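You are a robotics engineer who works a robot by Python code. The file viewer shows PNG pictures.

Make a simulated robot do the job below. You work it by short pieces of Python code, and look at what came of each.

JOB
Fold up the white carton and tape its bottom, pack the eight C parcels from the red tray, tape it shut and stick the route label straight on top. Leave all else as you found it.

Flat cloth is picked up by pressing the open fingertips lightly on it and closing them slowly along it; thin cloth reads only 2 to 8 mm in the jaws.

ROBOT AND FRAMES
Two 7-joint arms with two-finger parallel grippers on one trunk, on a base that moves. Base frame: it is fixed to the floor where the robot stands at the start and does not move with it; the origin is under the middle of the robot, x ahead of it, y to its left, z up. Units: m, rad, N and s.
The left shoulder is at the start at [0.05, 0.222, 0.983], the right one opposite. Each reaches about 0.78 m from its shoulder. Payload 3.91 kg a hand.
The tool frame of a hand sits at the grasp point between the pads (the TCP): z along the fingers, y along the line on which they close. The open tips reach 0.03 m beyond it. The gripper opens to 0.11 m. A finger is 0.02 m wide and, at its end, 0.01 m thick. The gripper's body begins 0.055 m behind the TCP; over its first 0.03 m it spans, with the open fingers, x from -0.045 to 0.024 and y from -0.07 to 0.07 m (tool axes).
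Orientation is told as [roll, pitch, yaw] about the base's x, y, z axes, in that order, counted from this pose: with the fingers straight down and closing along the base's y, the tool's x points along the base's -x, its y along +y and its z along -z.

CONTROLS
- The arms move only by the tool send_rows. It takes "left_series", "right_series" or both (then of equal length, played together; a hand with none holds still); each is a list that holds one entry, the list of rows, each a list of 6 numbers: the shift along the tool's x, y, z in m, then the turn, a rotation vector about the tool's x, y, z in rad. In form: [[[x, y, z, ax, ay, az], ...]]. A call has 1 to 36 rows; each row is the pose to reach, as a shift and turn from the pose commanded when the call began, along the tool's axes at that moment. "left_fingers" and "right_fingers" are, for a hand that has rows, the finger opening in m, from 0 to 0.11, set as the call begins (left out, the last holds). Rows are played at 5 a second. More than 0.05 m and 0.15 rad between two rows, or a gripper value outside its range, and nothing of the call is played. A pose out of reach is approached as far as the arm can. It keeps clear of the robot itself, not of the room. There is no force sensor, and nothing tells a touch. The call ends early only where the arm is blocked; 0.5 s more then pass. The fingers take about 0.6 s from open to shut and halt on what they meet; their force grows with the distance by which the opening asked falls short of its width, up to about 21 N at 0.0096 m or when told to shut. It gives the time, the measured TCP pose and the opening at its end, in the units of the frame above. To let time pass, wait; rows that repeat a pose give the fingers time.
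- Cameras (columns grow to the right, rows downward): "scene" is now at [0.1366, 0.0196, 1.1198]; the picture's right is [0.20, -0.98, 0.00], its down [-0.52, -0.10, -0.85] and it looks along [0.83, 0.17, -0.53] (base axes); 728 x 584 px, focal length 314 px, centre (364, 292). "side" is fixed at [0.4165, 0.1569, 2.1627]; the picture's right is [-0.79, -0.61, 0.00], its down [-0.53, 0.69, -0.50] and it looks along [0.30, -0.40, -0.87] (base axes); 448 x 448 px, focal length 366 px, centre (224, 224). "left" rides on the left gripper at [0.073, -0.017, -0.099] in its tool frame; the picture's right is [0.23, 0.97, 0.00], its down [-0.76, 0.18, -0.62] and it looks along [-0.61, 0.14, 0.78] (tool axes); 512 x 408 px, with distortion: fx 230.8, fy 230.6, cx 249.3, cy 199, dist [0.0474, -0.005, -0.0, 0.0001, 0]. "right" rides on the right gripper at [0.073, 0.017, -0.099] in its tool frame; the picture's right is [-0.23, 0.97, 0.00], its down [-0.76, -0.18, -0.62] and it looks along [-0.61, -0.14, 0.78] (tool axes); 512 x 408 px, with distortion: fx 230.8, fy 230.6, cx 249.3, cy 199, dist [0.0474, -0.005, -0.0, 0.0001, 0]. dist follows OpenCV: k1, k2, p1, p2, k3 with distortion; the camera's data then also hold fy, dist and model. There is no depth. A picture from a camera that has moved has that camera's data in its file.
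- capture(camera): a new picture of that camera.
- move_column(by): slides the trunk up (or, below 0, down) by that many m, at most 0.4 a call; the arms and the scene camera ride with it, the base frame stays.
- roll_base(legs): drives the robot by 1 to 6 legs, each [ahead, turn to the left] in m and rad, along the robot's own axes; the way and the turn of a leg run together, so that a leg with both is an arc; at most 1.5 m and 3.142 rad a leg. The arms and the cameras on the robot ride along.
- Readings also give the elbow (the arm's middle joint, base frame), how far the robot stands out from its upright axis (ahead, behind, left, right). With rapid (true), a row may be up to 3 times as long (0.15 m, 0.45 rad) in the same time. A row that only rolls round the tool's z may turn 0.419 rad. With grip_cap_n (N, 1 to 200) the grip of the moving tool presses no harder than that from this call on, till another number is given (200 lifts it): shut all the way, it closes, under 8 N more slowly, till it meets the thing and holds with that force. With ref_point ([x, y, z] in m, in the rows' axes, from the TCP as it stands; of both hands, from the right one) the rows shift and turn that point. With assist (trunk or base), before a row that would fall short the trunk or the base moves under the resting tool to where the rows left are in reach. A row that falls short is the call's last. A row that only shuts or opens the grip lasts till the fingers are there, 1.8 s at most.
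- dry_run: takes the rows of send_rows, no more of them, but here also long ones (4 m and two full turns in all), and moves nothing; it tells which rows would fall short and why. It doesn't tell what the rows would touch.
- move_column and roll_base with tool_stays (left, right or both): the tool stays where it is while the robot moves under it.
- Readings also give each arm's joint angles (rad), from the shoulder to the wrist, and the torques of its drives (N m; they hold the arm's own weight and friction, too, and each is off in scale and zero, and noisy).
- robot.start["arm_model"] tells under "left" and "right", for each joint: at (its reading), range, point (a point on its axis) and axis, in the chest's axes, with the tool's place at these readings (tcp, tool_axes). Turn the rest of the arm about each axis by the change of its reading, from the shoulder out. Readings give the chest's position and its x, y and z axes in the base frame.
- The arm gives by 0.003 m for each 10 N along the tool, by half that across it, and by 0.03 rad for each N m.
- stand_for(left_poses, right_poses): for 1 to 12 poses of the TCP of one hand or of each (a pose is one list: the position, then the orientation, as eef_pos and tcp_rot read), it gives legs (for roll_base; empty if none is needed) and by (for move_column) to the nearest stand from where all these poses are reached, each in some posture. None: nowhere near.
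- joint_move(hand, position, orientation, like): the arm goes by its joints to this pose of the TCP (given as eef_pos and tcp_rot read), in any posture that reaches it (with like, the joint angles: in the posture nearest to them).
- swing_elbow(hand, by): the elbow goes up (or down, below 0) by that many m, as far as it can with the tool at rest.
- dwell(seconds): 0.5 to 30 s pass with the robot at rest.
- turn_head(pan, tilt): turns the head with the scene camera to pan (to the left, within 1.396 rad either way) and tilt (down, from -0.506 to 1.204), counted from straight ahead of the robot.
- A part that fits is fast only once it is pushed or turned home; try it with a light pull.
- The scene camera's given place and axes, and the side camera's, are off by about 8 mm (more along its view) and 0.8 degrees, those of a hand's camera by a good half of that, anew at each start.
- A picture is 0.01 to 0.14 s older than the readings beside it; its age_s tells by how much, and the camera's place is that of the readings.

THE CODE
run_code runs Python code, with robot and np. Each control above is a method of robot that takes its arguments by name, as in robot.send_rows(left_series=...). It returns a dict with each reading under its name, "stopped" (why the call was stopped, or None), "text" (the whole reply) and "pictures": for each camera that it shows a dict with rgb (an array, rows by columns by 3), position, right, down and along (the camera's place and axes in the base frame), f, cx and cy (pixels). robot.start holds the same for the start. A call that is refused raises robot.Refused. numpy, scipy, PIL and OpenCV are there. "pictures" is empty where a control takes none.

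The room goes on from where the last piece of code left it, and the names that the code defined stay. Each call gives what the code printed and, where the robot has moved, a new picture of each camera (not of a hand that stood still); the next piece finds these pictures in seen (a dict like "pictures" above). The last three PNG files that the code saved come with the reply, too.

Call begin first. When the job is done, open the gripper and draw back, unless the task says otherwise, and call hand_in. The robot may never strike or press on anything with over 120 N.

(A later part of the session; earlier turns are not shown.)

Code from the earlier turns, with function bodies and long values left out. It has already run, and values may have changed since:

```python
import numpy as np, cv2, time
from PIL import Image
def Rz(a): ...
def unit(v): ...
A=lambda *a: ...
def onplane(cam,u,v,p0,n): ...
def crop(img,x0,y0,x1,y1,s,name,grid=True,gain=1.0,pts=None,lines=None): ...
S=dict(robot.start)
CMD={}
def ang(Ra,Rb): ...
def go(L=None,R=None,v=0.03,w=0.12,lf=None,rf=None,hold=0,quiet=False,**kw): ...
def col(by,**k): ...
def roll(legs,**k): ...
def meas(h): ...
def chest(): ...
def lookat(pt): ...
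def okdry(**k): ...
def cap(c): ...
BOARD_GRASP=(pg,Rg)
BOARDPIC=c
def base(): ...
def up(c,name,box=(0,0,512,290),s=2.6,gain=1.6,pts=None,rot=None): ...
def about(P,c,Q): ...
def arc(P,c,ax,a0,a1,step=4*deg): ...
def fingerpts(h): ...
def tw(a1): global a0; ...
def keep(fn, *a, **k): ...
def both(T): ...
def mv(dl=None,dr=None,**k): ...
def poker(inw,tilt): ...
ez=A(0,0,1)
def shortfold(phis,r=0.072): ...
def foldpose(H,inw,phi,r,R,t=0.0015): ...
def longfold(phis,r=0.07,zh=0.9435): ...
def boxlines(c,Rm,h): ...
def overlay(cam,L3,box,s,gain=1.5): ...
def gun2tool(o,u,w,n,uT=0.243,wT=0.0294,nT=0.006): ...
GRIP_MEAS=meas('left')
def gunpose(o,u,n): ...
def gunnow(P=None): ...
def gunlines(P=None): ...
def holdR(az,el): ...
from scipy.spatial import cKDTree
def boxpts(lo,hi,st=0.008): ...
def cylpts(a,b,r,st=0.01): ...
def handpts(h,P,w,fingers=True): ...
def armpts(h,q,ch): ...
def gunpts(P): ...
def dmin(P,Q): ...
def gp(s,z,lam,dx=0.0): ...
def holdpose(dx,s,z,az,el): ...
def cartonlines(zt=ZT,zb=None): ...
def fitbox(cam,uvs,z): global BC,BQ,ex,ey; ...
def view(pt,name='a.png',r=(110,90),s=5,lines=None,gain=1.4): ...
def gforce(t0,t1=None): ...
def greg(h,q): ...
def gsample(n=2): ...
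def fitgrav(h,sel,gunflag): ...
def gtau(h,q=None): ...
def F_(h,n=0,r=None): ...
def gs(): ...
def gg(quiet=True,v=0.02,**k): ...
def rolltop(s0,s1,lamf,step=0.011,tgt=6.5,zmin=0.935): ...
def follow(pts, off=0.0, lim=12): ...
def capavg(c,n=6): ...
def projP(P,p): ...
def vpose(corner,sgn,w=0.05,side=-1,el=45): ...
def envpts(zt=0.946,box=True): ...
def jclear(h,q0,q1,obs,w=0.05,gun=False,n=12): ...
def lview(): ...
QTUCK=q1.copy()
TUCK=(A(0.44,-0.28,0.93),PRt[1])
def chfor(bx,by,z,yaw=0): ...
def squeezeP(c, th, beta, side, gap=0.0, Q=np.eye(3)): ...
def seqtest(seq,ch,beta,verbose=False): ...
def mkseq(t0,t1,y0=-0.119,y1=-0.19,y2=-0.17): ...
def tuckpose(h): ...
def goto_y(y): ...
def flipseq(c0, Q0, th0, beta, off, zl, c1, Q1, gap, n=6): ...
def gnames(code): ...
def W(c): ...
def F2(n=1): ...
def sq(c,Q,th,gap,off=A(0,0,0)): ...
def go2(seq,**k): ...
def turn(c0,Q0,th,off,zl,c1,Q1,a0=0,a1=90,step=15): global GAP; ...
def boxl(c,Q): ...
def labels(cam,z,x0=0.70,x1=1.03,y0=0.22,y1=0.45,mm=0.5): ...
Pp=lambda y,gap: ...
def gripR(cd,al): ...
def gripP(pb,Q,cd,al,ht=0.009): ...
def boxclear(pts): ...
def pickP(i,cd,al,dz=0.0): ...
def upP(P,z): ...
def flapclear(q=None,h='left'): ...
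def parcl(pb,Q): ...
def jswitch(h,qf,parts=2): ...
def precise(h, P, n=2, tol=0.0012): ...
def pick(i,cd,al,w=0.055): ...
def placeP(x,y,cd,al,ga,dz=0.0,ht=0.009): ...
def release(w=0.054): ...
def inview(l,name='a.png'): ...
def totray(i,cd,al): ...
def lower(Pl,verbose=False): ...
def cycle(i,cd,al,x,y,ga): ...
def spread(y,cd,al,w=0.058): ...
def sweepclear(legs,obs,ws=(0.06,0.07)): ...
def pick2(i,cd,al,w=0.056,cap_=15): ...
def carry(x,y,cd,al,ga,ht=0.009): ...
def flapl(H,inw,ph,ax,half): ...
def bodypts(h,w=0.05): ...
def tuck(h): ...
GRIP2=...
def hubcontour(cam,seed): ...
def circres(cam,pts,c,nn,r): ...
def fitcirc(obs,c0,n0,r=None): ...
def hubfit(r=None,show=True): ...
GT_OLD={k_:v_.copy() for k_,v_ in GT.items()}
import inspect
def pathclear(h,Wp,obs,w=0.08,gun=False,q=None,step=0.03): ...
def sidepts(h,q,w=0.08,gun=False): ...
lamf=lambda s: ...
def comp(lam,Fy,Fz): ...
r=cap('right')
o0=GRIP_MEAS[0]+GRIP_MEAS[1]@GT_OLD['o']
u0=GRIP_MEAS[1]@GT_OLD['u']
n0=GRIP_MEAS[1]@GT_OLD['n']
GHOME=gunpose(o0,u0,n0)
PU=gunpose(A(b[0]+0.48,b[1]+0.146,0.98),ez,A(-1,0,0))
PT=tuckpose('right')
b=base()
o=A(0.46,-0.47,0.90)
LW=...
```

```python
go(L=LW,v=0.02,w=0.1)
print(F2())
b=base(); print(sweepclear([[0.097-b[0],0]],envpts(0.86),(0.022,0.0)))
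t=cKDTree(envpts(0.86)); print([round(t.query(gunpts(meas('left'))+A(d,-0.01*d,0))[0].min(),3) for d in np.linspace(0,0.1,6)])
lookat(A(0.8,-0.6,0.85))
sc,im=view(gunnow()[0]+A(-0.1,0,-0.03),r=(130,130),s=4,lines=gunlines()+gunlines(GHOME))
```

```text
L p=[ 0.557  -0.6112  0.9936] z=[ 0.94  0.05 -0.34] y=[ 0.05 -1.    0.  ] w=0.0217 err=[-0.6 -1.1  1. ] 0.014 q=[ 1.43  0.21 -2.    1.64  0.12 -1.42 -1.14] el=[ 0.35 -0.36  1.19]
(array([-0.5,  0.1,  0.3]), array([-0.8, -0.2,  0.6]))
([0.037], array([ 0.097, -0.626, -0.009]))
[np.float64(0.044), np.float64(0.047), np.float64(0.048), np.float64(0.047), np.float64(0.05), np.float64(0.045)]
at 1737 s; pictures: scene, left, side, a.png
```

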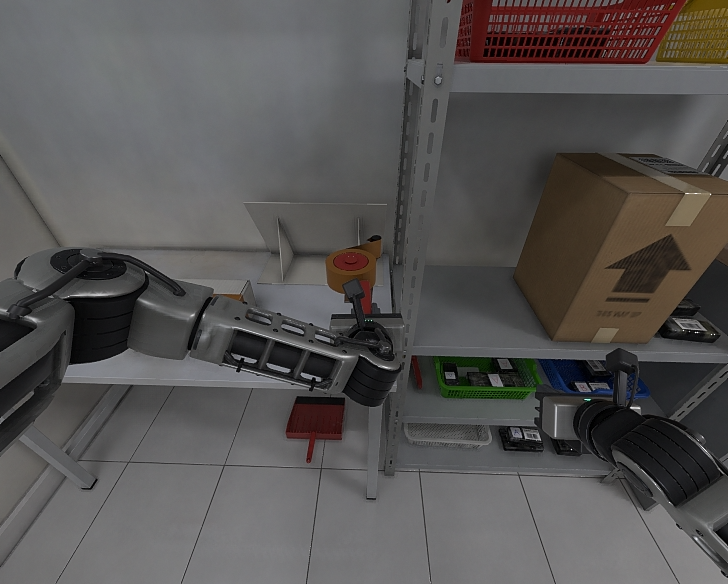

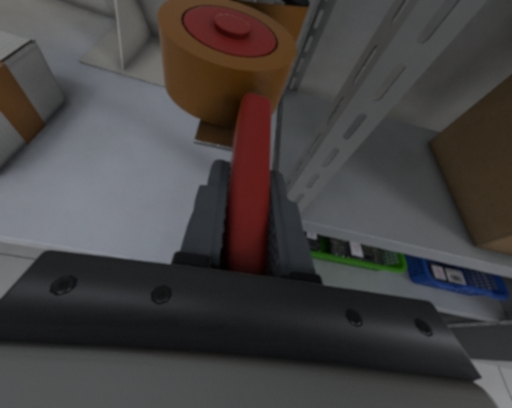

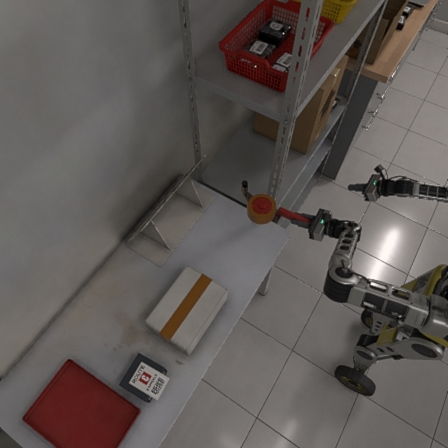

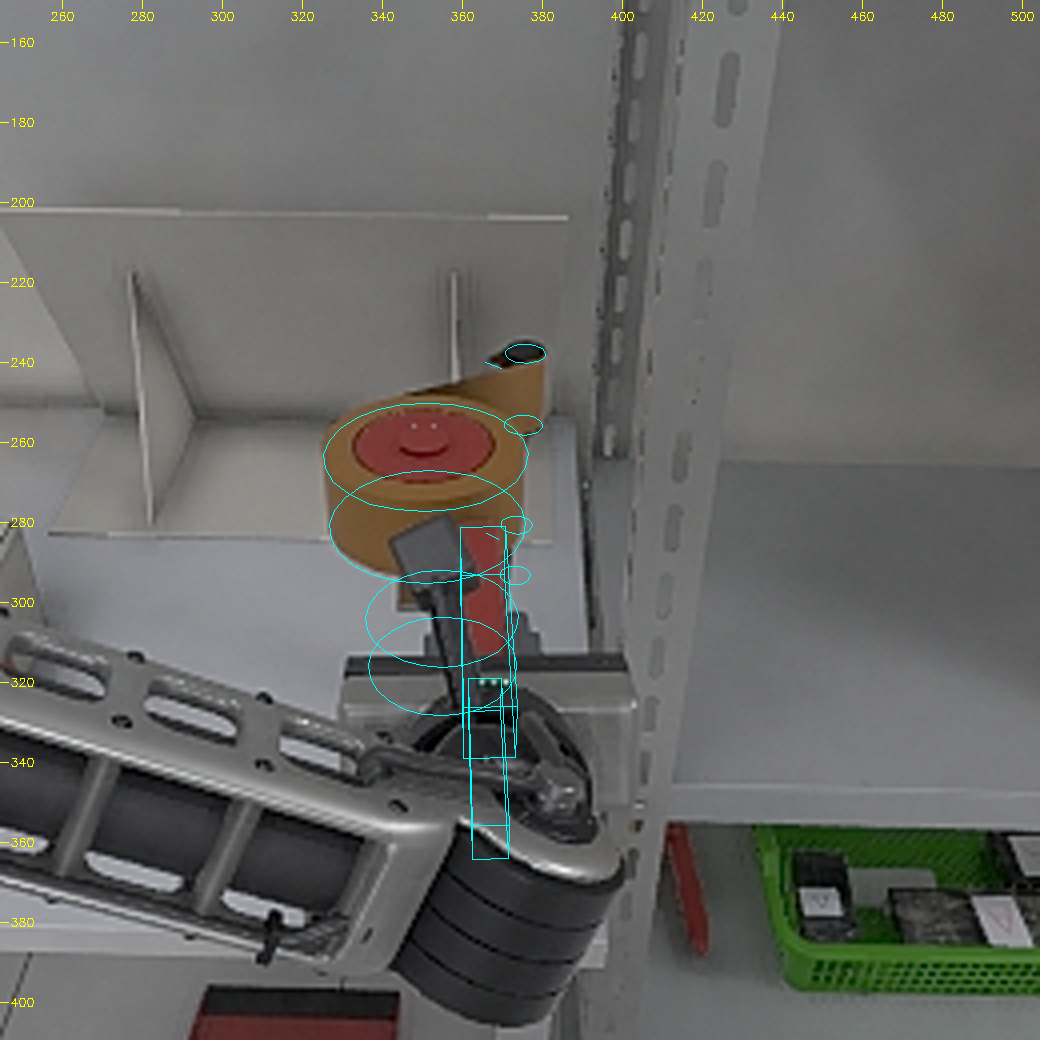

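```python
b=base(); roll([[0.097-b[0],0]]); print(meas('left')[0]-GHOME[0],F2())
col(-0.15); print(meas('left')[0]-GHOME[0],F2())
for dz in (0.04,0.025,0.016,0.011,0.007,0.004,0.002):
    go(L=(GHOME[0]+A(-0.002,0,dz),GHOME[1]),v=0.008,quiet=True); F=F_('left',1); print(dz,np.round(meas('left')[0]-GHOME[0],4),F,round(ang(meas('left')[1],GHOME[1]),3))
    if F[2]<-7: break
sc,im=view(gunnow()[0]+A(-0.1,0,0),r=(110,110),s=5,lines=gunlines(GHOME))
```

```text
base [0.1557, -0.6161, 0.079] [0.587, 0.293, 0.328, 0.489]
[-0.0227 -0.0006  0.2107] (array([-0.4, -0. ,  0.2]), array([ 0.1, -0. ,  0.1]))
chest [0.1568, -0.6144, 1.0888] [-0.328, 0.155]
[-0.0231  0.0006  0.0609] (array([-0., -0.,  0.]), array([ 0.2,  0.1, -0.1]))
0.04 [-0.0012 -0.0001  0.0412] [ 1.1 -0.1 -0.2] 0.006
0.025 [-0.0018 -0.0001  0.0241] [ 0.6  0.  -0. ] 0.006
0.016 [-0.0035 -0.0004  0.0162] [-0.1 -0.   0.1] 0.006
0.011 [-0.0015  0.0009  0.0119] [-0.1  0.   0.2] 0.006
0.007 [-0.002  -0.0001  0.0074] [-0.1  0.   0.2] 0.006
0.004 [-0.003  -0.0003  0.0052] [-0.1  0.   0.1] 0.006
0.002 [-0.0021 -0.0006  0.0017] [-1.  0. -0.] 0.003
at 1751 s; pictures: scene, right, left, side, a.png
```

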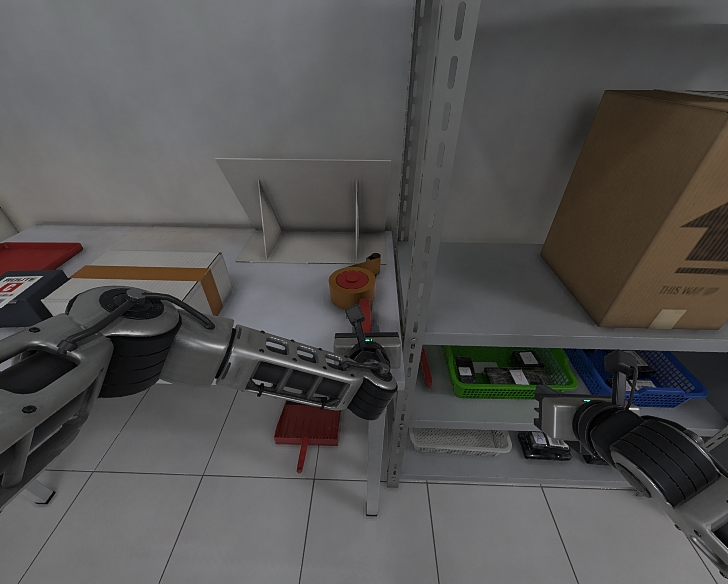

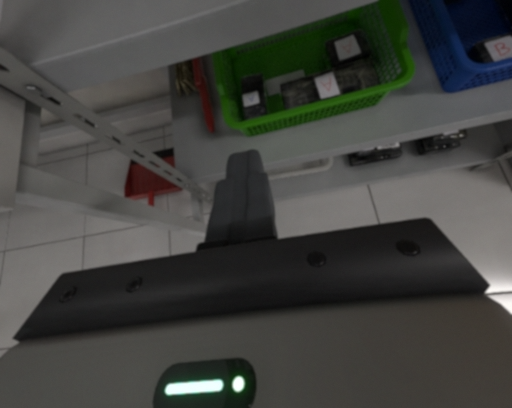

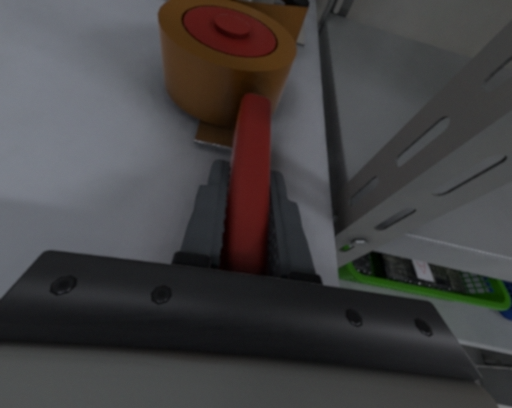

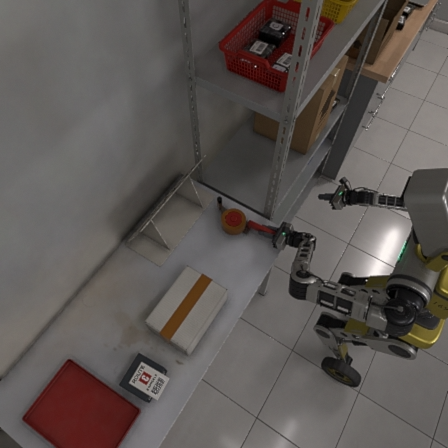

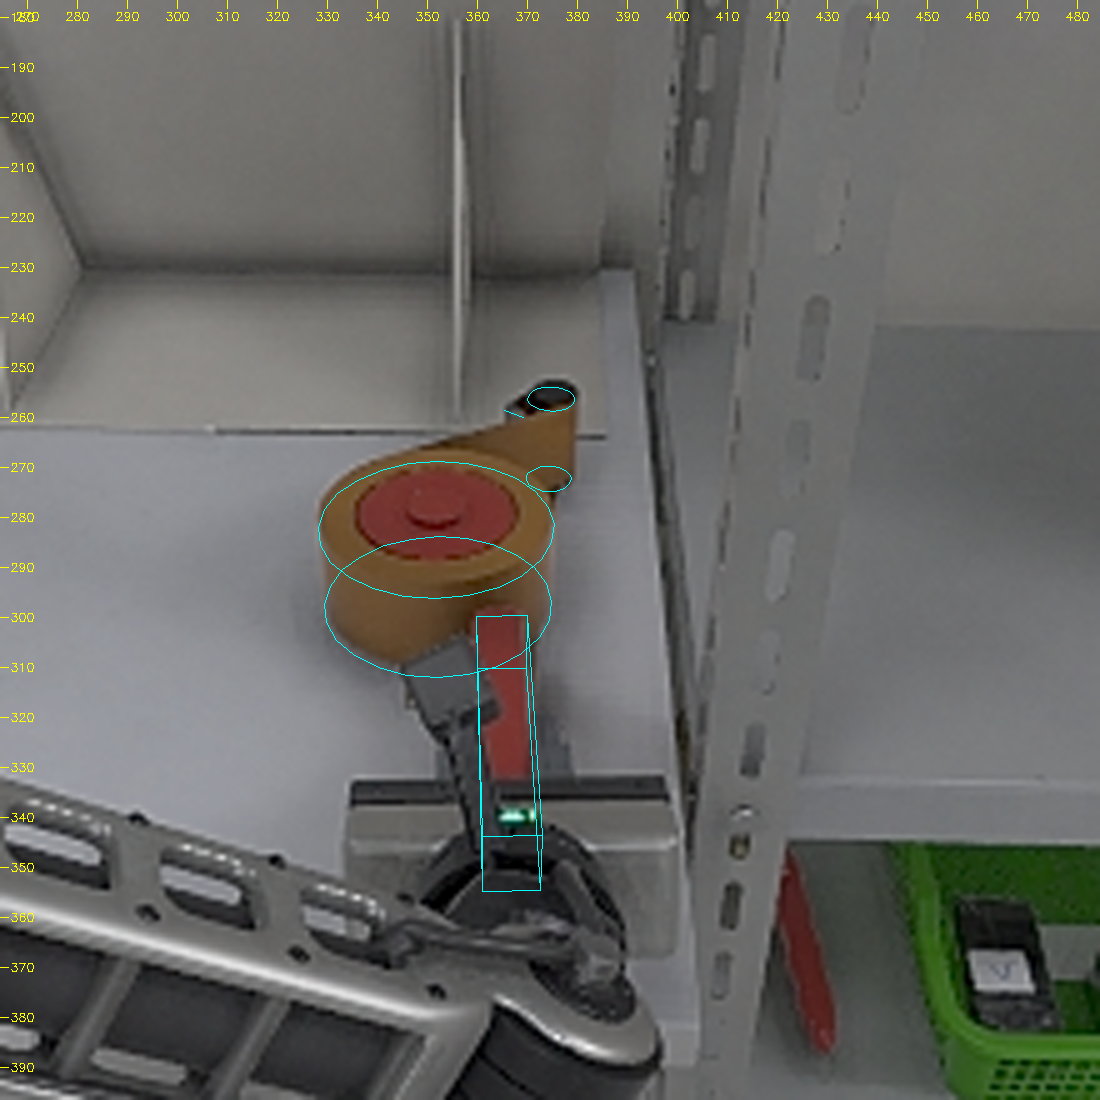

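```python
touched=False
for dz in (0.0,-0.0015,-0.003,-0.0045,-0.006):
    go(L=(GHOME[0]+A(-0.002,0,dz),GHOME[1]),v=0.004,quiet=True); F=F_('left',1); print(dz,np.round(meas('left')[0]-GHOME[0],4),F,round(ang(meas('left')[1],GHOME[1]),3))
    if F[2]<-2.5: touched=True; break
if touched:
    l0=cap('left')
    go(L=CMD['left'],lf=0.028,hold=3,quiet=True); go(L=CMD['left'],lf=0.05,hold=3); GUNHELD=False
    print(F2())
    l1=cap('left'); Image.fromarray(np.hstack([l0['rgb'],l1['rgb']])).save('b.png')
    P=CMD['left']; go(L=(P[0]-P[1][:,2]*0.11,P[1]),v=0.012)
sc,im=view(o0+A(-0.1,0,0),r=(110,110),s=5,lines=gunlines(GHOME))
```

```text
0.0 [-0.0016 -0.0008  0.0019] [-0.6  0.1 -0.8] 0.005
-0.0015 [-0.0014 -0.0006  0.0007] [ 0.2 -0.1 -2.7] 0.008
L p=[ 0.677  -0.6139  0.7806] z=[ 0.95  0.04 -0.32] y=[ 0.05 -1.   -0.  ] w=0.0501 err=[-0.6 -0.8 -0.5] 0.006 q=[ 1.29  0.13 -2.06  1.4   0.01 -1.3  -1.07] el=[ 0.44 -0.39  1.  ]
(array([ 0.4, -0.1, -0.2]), array([-0.7, -0. ,  0.6]))
L p=[ 0.5724 -0.6194  0.8161] z=[ 0.95  0.04 -0.32] y=[ 0.05 -1.   -0.  ] w=0.0501 err=[-1.2 -1.  -0.5] 0.006 q=[ 1.32  0.18 -2.06  1.83  0.01 -1.69 -1.07] el=[ 0.44 -0.37  1.  ]
at 1759 s; pictures: scene, left, side, b.png, a.png
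```

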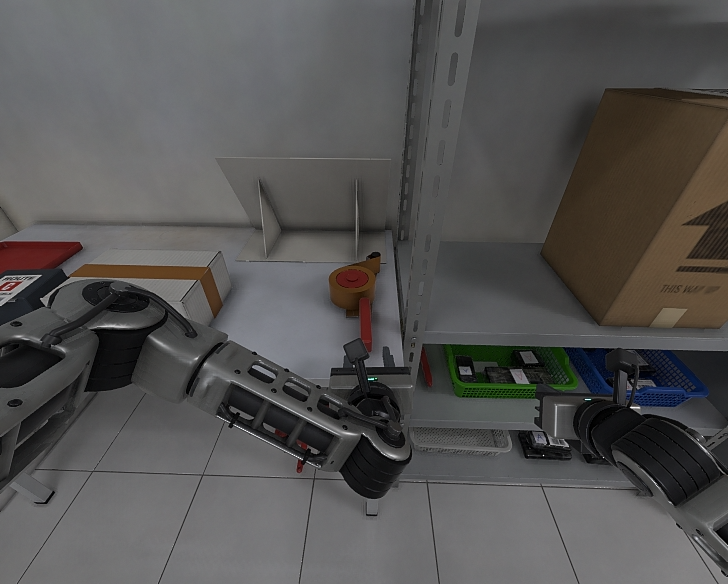

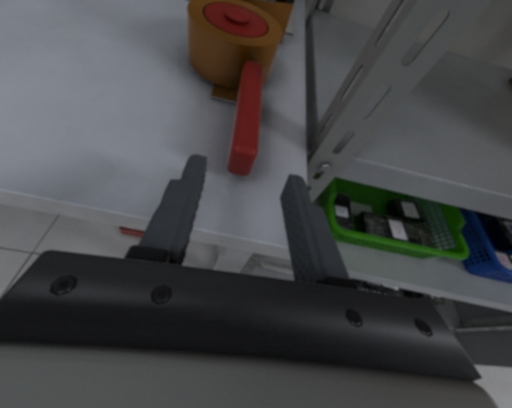

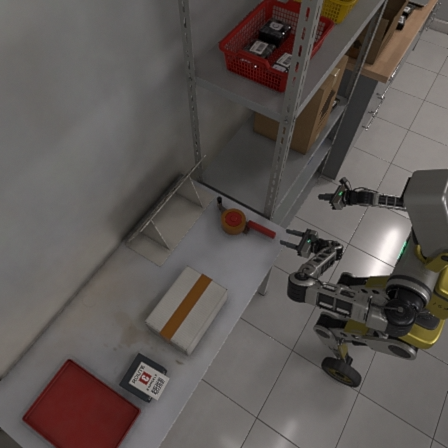

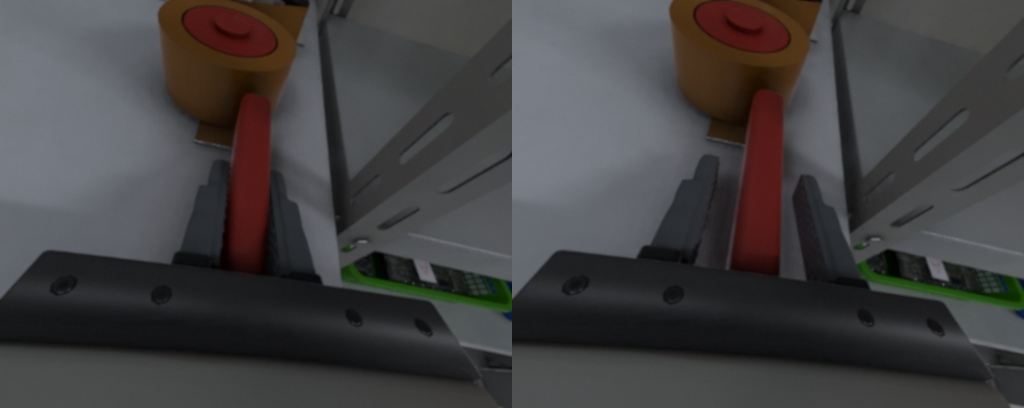

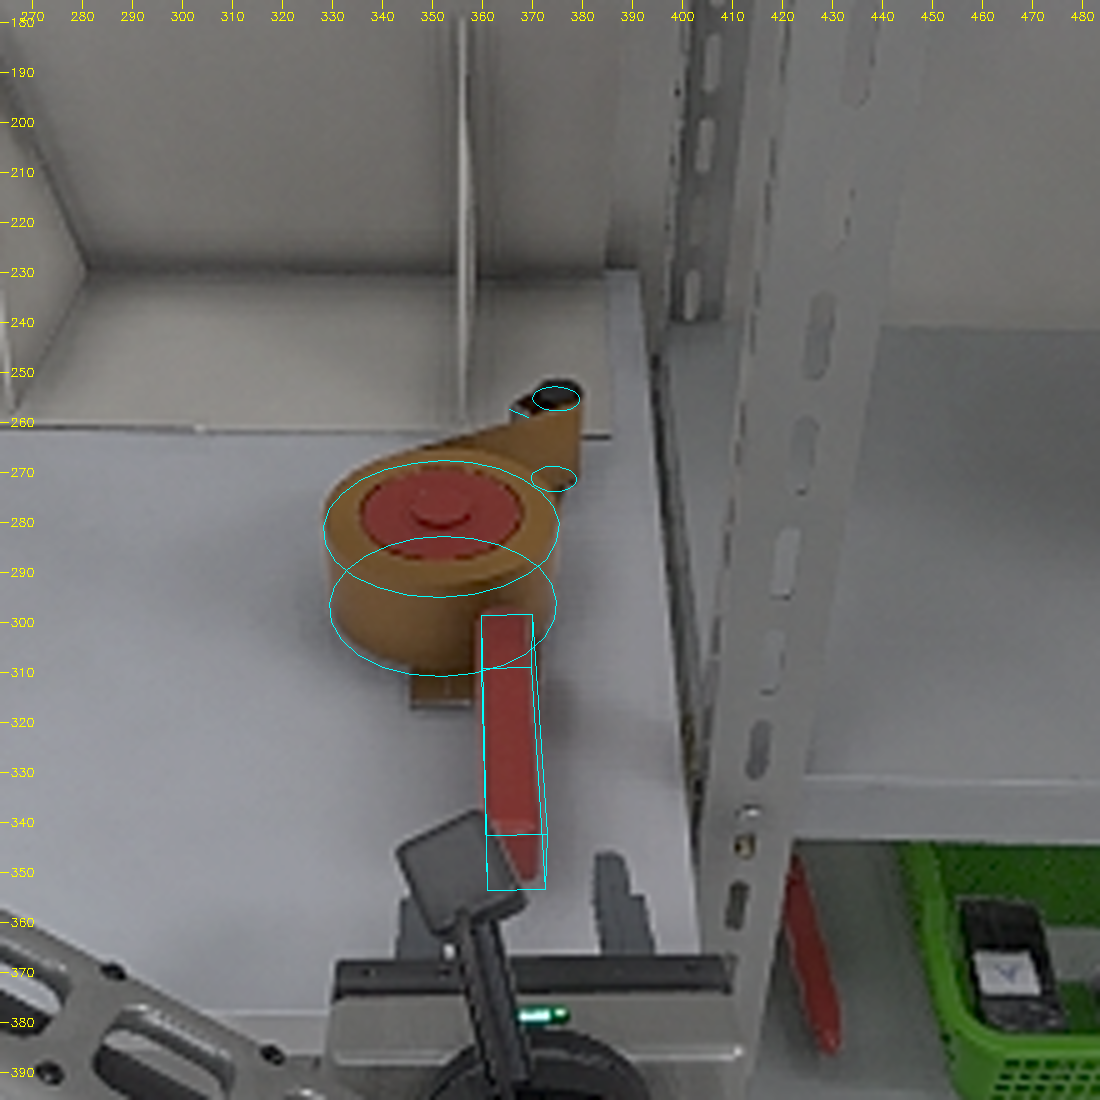

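```python
col(0.07); b=base(); roll([[-b[0],0]])
print(tuck('left'))
print(type(BOARDPIC))
try:
    im=BOARDPIC['rgb'] if isinstance(BOARDPIC,dict) else BOARDPIC
    print(np.array(im).shape); Image.fromarray(np.array(im)).resize((np.array(im).shape[1]*2,np.array(im).shape[0]*2),Image.LANCZOS).save('a.png')
except Exception as e: print(e)
import os; print([f for f in os.listdir('.') if f.endswith('.png')])
```

```text
chest [0.157, -0.6148, 1.1557] [-0.398, 0.085]
base [0.0536, -0.6249, 0.077] [0.504, 0.293, 0.318, 0.489]
left True 0.122
L p=[ 0.4414 -0.6064  0.8527] z=[ 0.69 -0.22 -0.69] y=[-0.03 -0.96  0.28] w=0.0501 err=[-1.2  1.   0.7] 0.005 q=[ 0.6   0.43 -1.15  2.    0.08 -1.33 -1.78] el=[ 0.22 -0.3   0.93]
L p=[ 0.4407 -0.3514  0.848 ] z=[ 0.8  -0.01 -0.6 ] y=[-0.02 -1.    0.  ] w=0.0501 err=[-0.7  0.3  0.5] 0.006 q=[-0.15  0.74 -0.24  2.16  0.14 -0.96 -2.45] el=[ 0.04 -0.21  0.93]
True
<class 'dict'>
(584, 728, 3)
['a.png', 'c.png', 'b.png']
at 1766 s; pictures: scene, right, left, side, a.png
```

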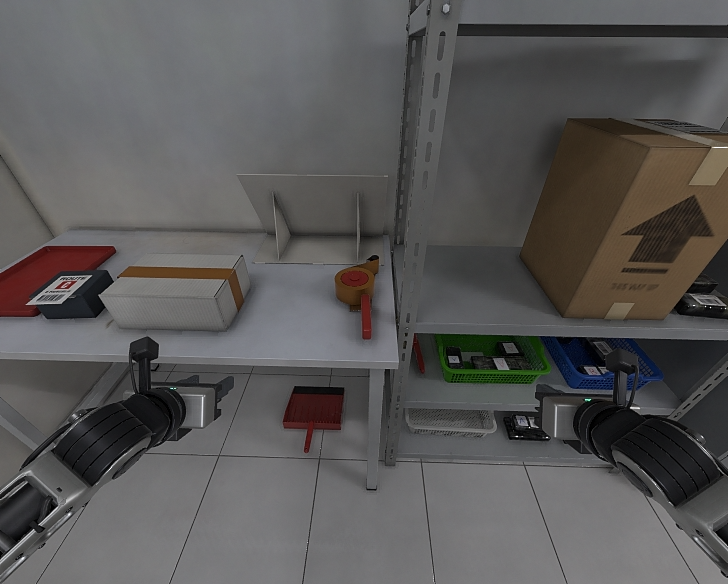

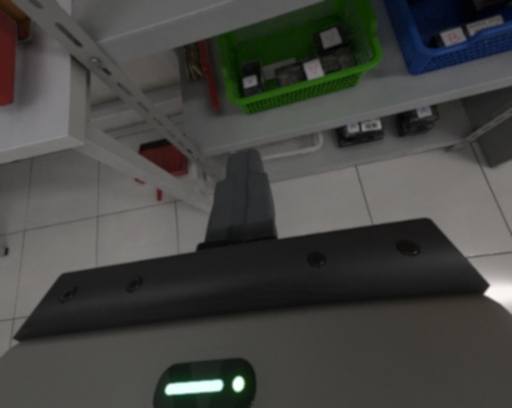

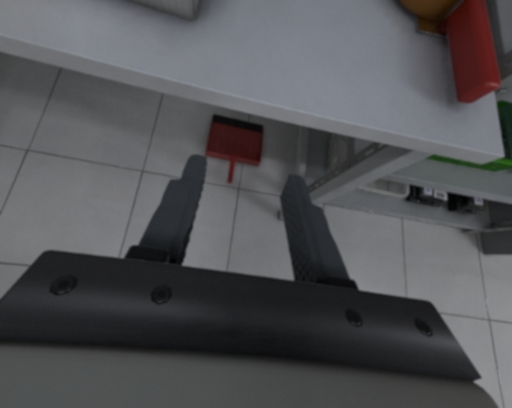

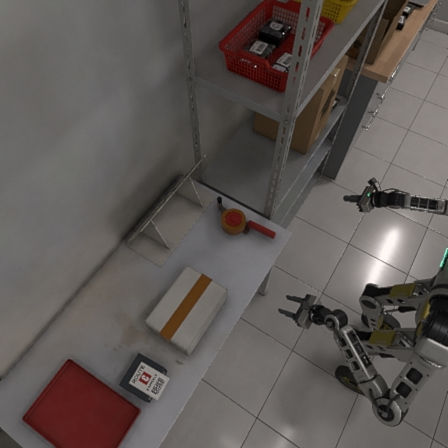

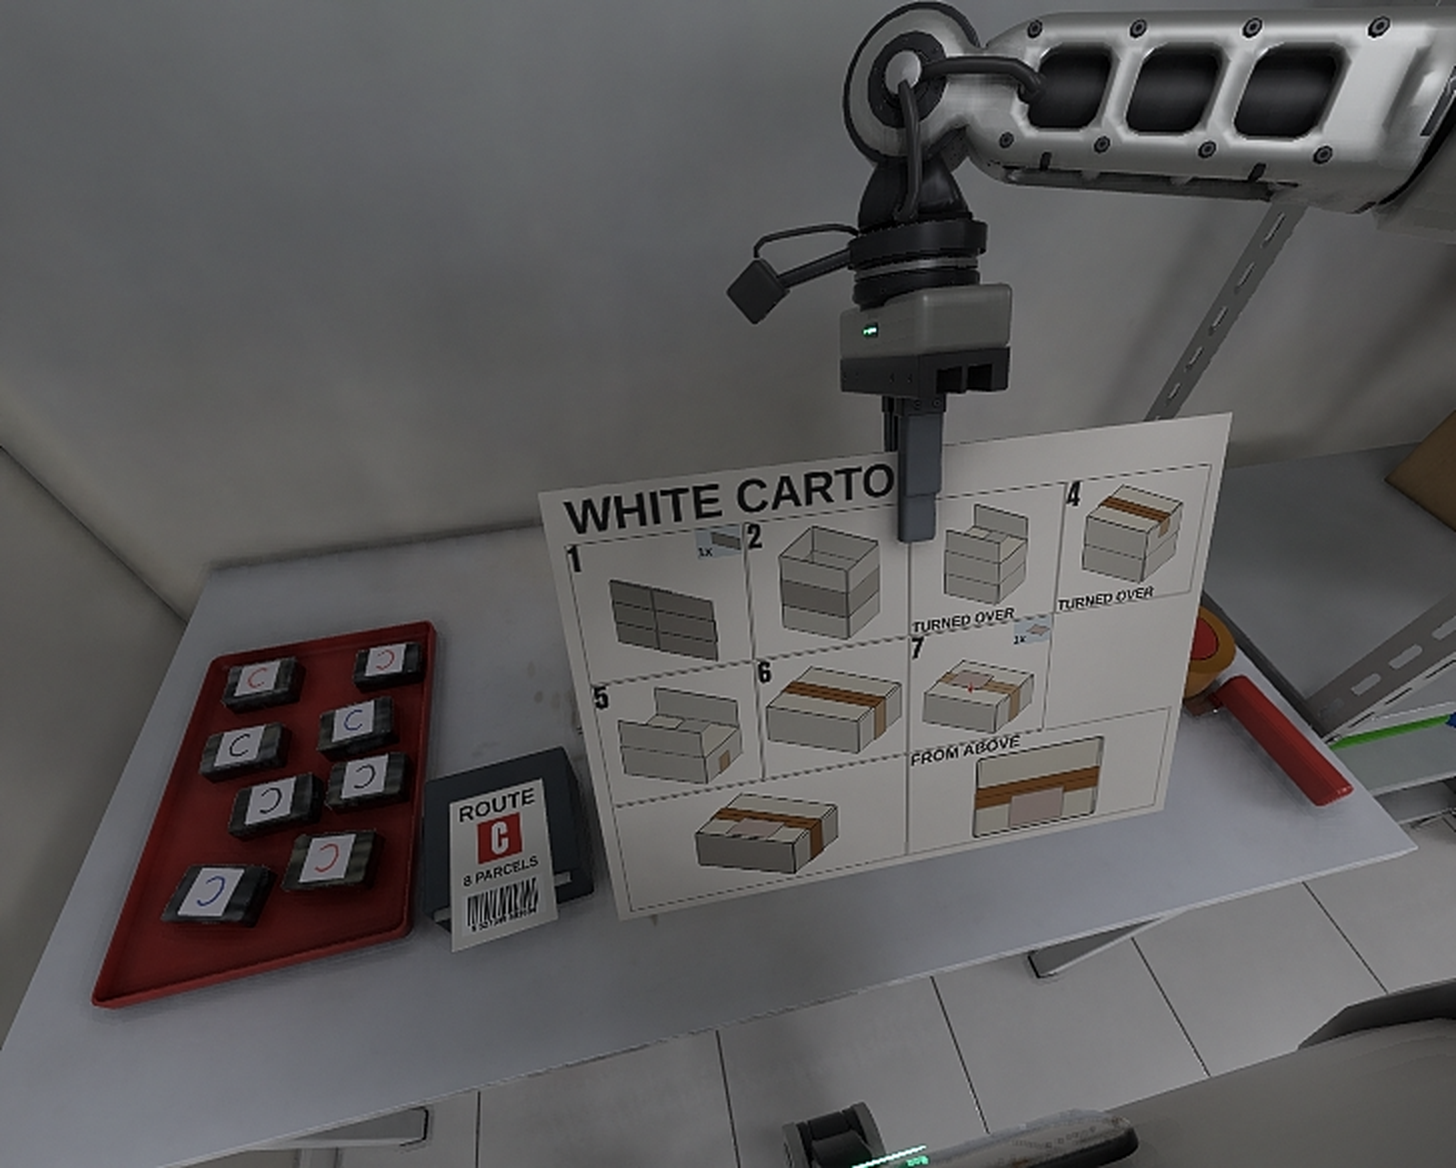

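```python
Image.fromarray(crop(BOARDPIC,330,300,600,450,5,None,gain=1.5)).save('a.png')
Image.fromarray(crop(BOARDPIC,470,355,570,430,12,None,gain=1.5)).save('b.png')
pg,Rg=BOARD_GRASP; nb=Rg[:,1]; print(nb,Rg)
def onpl(cam,u,v): return onplane(cam,u,v,pg,nb)
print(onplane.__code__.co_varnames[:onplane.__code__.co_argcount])
```

```text
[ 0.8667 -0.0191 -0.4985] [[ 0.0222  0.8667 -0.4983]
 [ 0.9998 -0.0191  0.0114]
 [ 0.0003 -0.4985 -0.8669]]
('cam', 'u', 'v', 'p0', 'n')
at 1766 s; pictures: a.png, b.png
```

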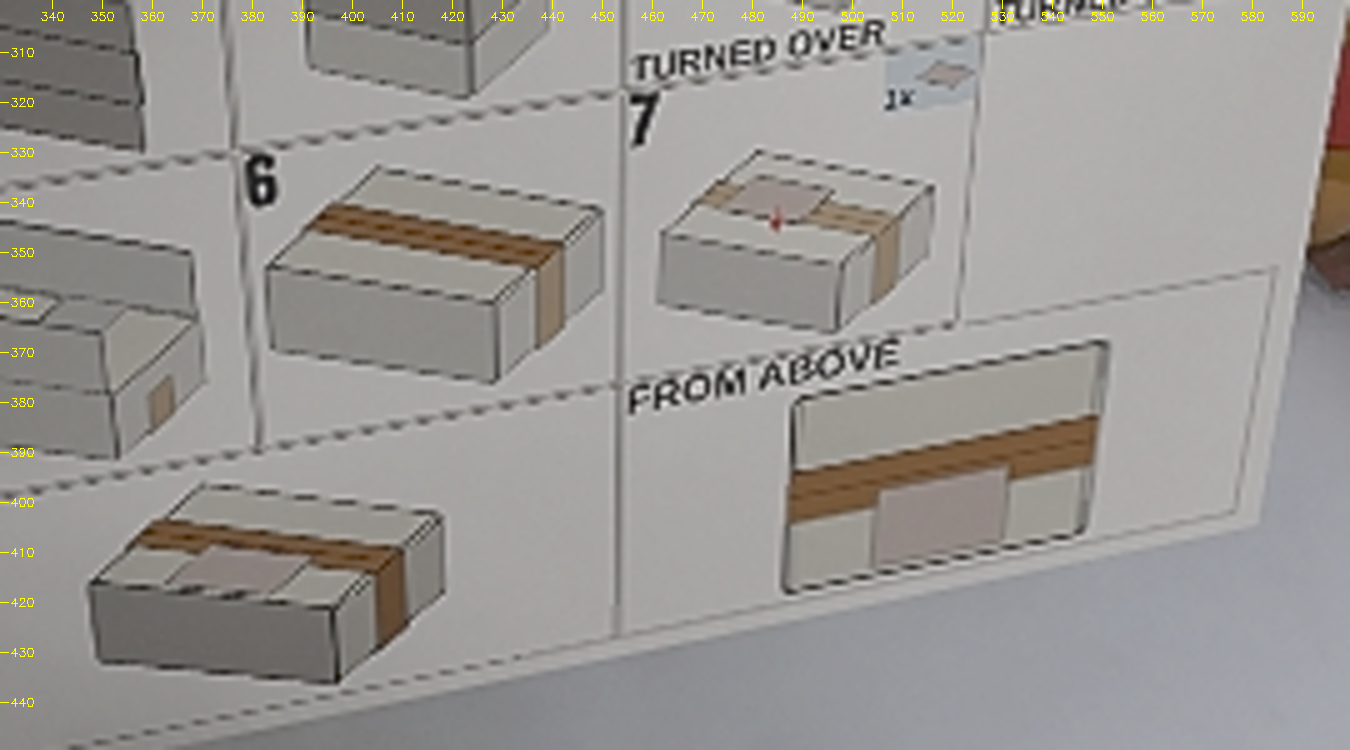

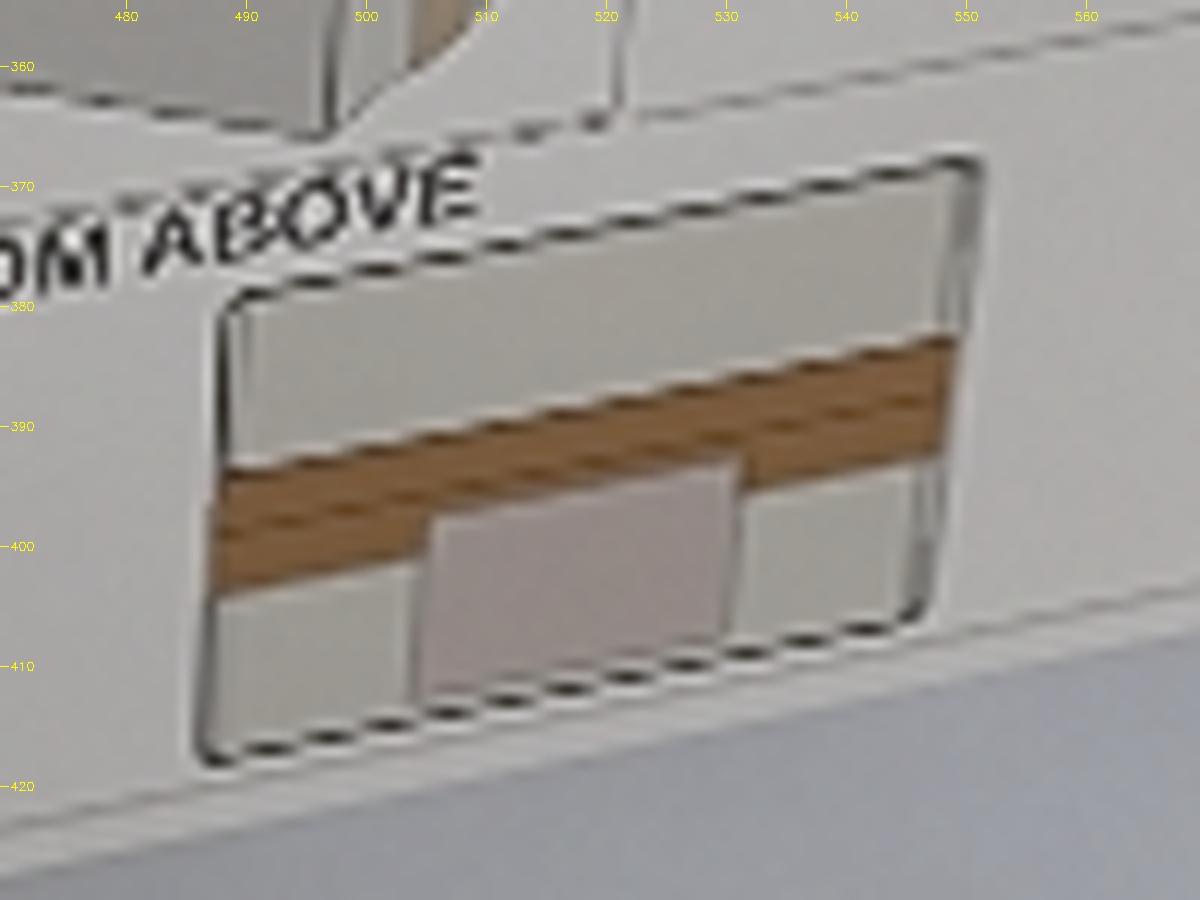

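```python
col(1.235-chest()[0][2])
GUNOB=gunpts(GHOME)
def env2(zt=0.86,box=True): return np.vstack([envpts(zt,box),GUNOB])
b=base(); print(sweepclear([[0,np.pi/2],[0.04-b[1],0],[0,-np.pi/2]],env2(),(0.05,0.0)))
print(goto_y(0.04))
b=base(); print(sweepclear([[0.15-b[0],0]],env2(),(0.05,0.0))); roll([[0.15-b[0],0]]); print(base())
lookat(A(0.72,0.05,0.82))
sc,im=view(A(0.74,0.128,0.81),r=(55,55),s=10,gain=1.8)
print(meas('left'),meas('right'))
```

```text
chest [0.0542, -0.6226, 1.2344] [-0.477, 0.006]
([0.123, 0.247, 0.129], array([ 0.006,  0.04 , -0.009]))
base [0.0549, -0.6219, 1.631] [0.471, 0.293, 0.49, 0.488]
base [0.0165, 0.0343, 1.625] [0.471, 0.293, 0.49, 0.488]
STOPPED: stopped in leg 1: the robot was blocked (the scanner: something stands in an arm's way); the commanded pose is now the measured one
base [0.0128, 0.0399, 1.215] [0.471, 0.293, 0.49, 0.488]
[0.0162 0.0386 1.1277]
([0.159], array([0.074, 0.159, 1.128]))
STOPPED: stopped in leg 1: the robot was blocked (the scanner: something stands in an arm's way); the commanded pose is now the measured one
base [0.0158, 0.0427, 1.213] [0.471, 0.293, 0.489, 0.488]
[0.0195 0.0412 1.1257]
(array([-0.0436,  0.5529,  0.9287]), array([[ 0.2528,  0.9074,  0.3357],
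       [ 0.5505, -0.4202,  0.7213],
       [ 0.7956,  0.0024, -0.6058]])) (array([0.464 , 0.3145, 0.9285]), array([[ 0.2597,  0.9012,  0.347 ],
       [ 0.5411, -0.4334,  0.7206],
       [ 0.7998,  0.0006, -0.6002]]))
at 1786 s; pictures: scene, right, left, side, a.png
```

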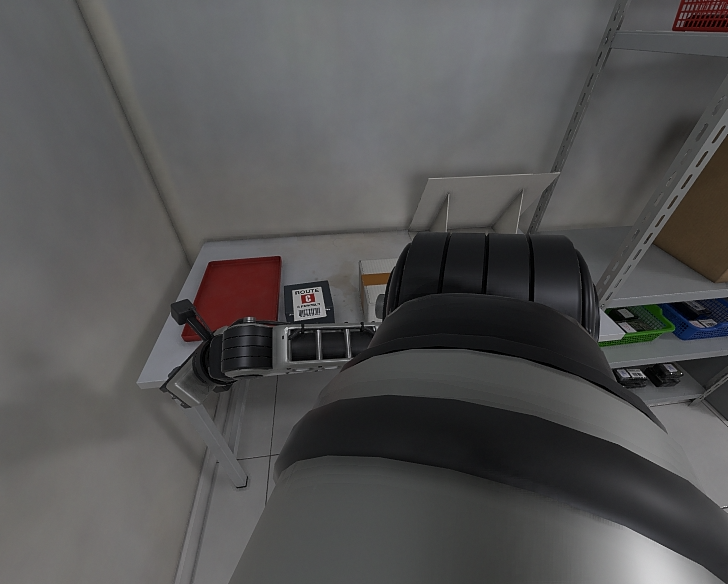

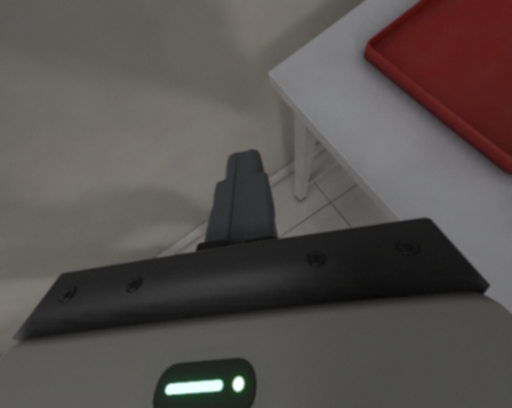

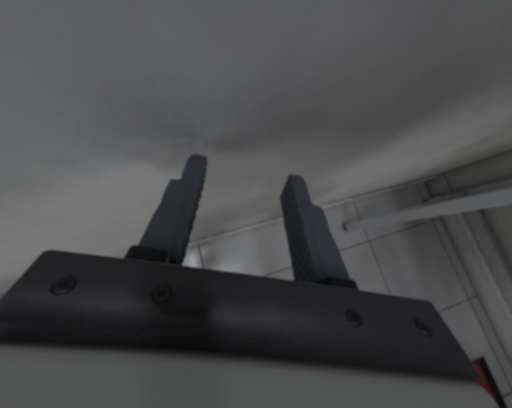

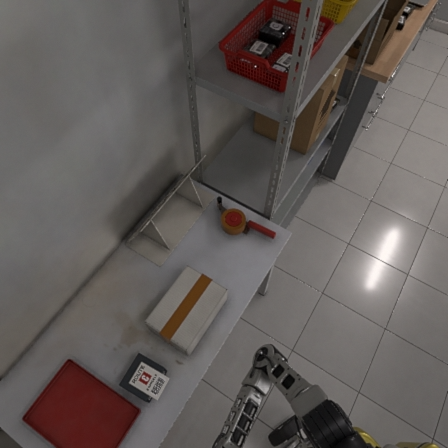

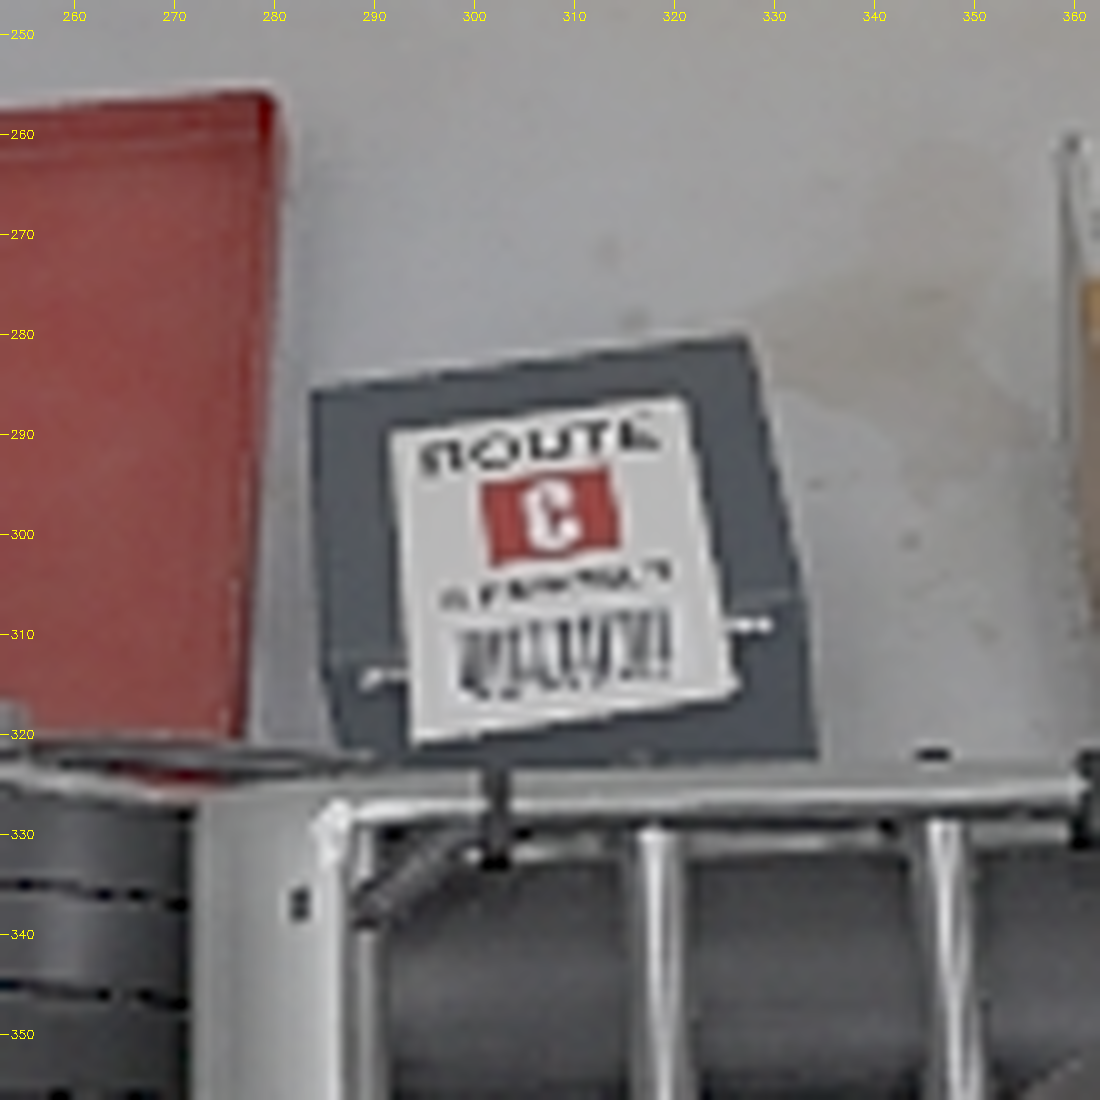

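```python
print(F2())
WALL=boxpts(A(-0.6,0.62,0.6),A(1.2,0.63,1.4),0.02)
def env2(zt=0.86,box=True): return np.vstack([envpts(zt,box),GUNOB,WALL])
b=base(); Rb=Rz(b[2])
PL=(A(b[0],b[1],0)+Rb@A(0.41,0.13,0.95),CMD['left'][1])
if okdry(L=PL):
    go(L=PL,v=0.02)
    print(sweepclear([[0,-b[2]]],env2(),(0.05,0.0)))
    roll([[0,-b[2]]]); print(base())
b=base()
if abs(b[2])<0.05:
    print(sweepclear([[0.15-b[0],0]],env2(),(0.05,0.0))); roll([[0.15-b[0],0]]); print(base())
    lookat(A(0.72,0.05,0.82))
    sc,im=view(A(0.74,0.128,0.81),r=(55,55),s=10,gain=1.8)
print(meas('left'),meas('right'))
```

```text
(array([ 0.1, -0.1,  0.3]), array([-0.2, -0.6,  0.4]))
L p=[0.0791 0.4657 0.9486] z=[ 0.34  0.72 -0.61] y=[ 0.91 -0.42  0.  ] w=0.0501 err=[ 0.5 -1.5 -1.4] 0.000 q=[ 0.    0.33 -0.6   2.26 -0.31 -1.34 -2.44] el=[-0.23  0.23  0.95]
([0.115], array([ 0.019,  0.041, -0.   ]))
base [0.0159, 0.0442, 0.067] [0.471, 0.293, 0.376, 0.489]
[ 0.0197  0.0426 -0.0203]
([0.076], array([ 0.15,  0.04, -0.02]))
base [0.1475, 0.0508, 0.065] [0.471, 0.293, 0.376, 0.489]
[ 0.1514  0.0377 -0.0223]
(array([0.5637, 0.1574, 0.9482]), array([[ 0.6074, -0.0079,  0.7944],
       [-0.0029, -1.    , -0.0077],
       [ 0.7944,  0.0024, -0.6074]])) (array([ 0.5832, -0.2546,  0.9286]), array([[ 0.5993, -0.0235,  0.8002],
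       [-0.0136, -0.9997, -0.0192],
       [ 0.8004,  0.0006, -0.5994]]))
at 1796 s; pictures: scene, right, left, side, a.png
```

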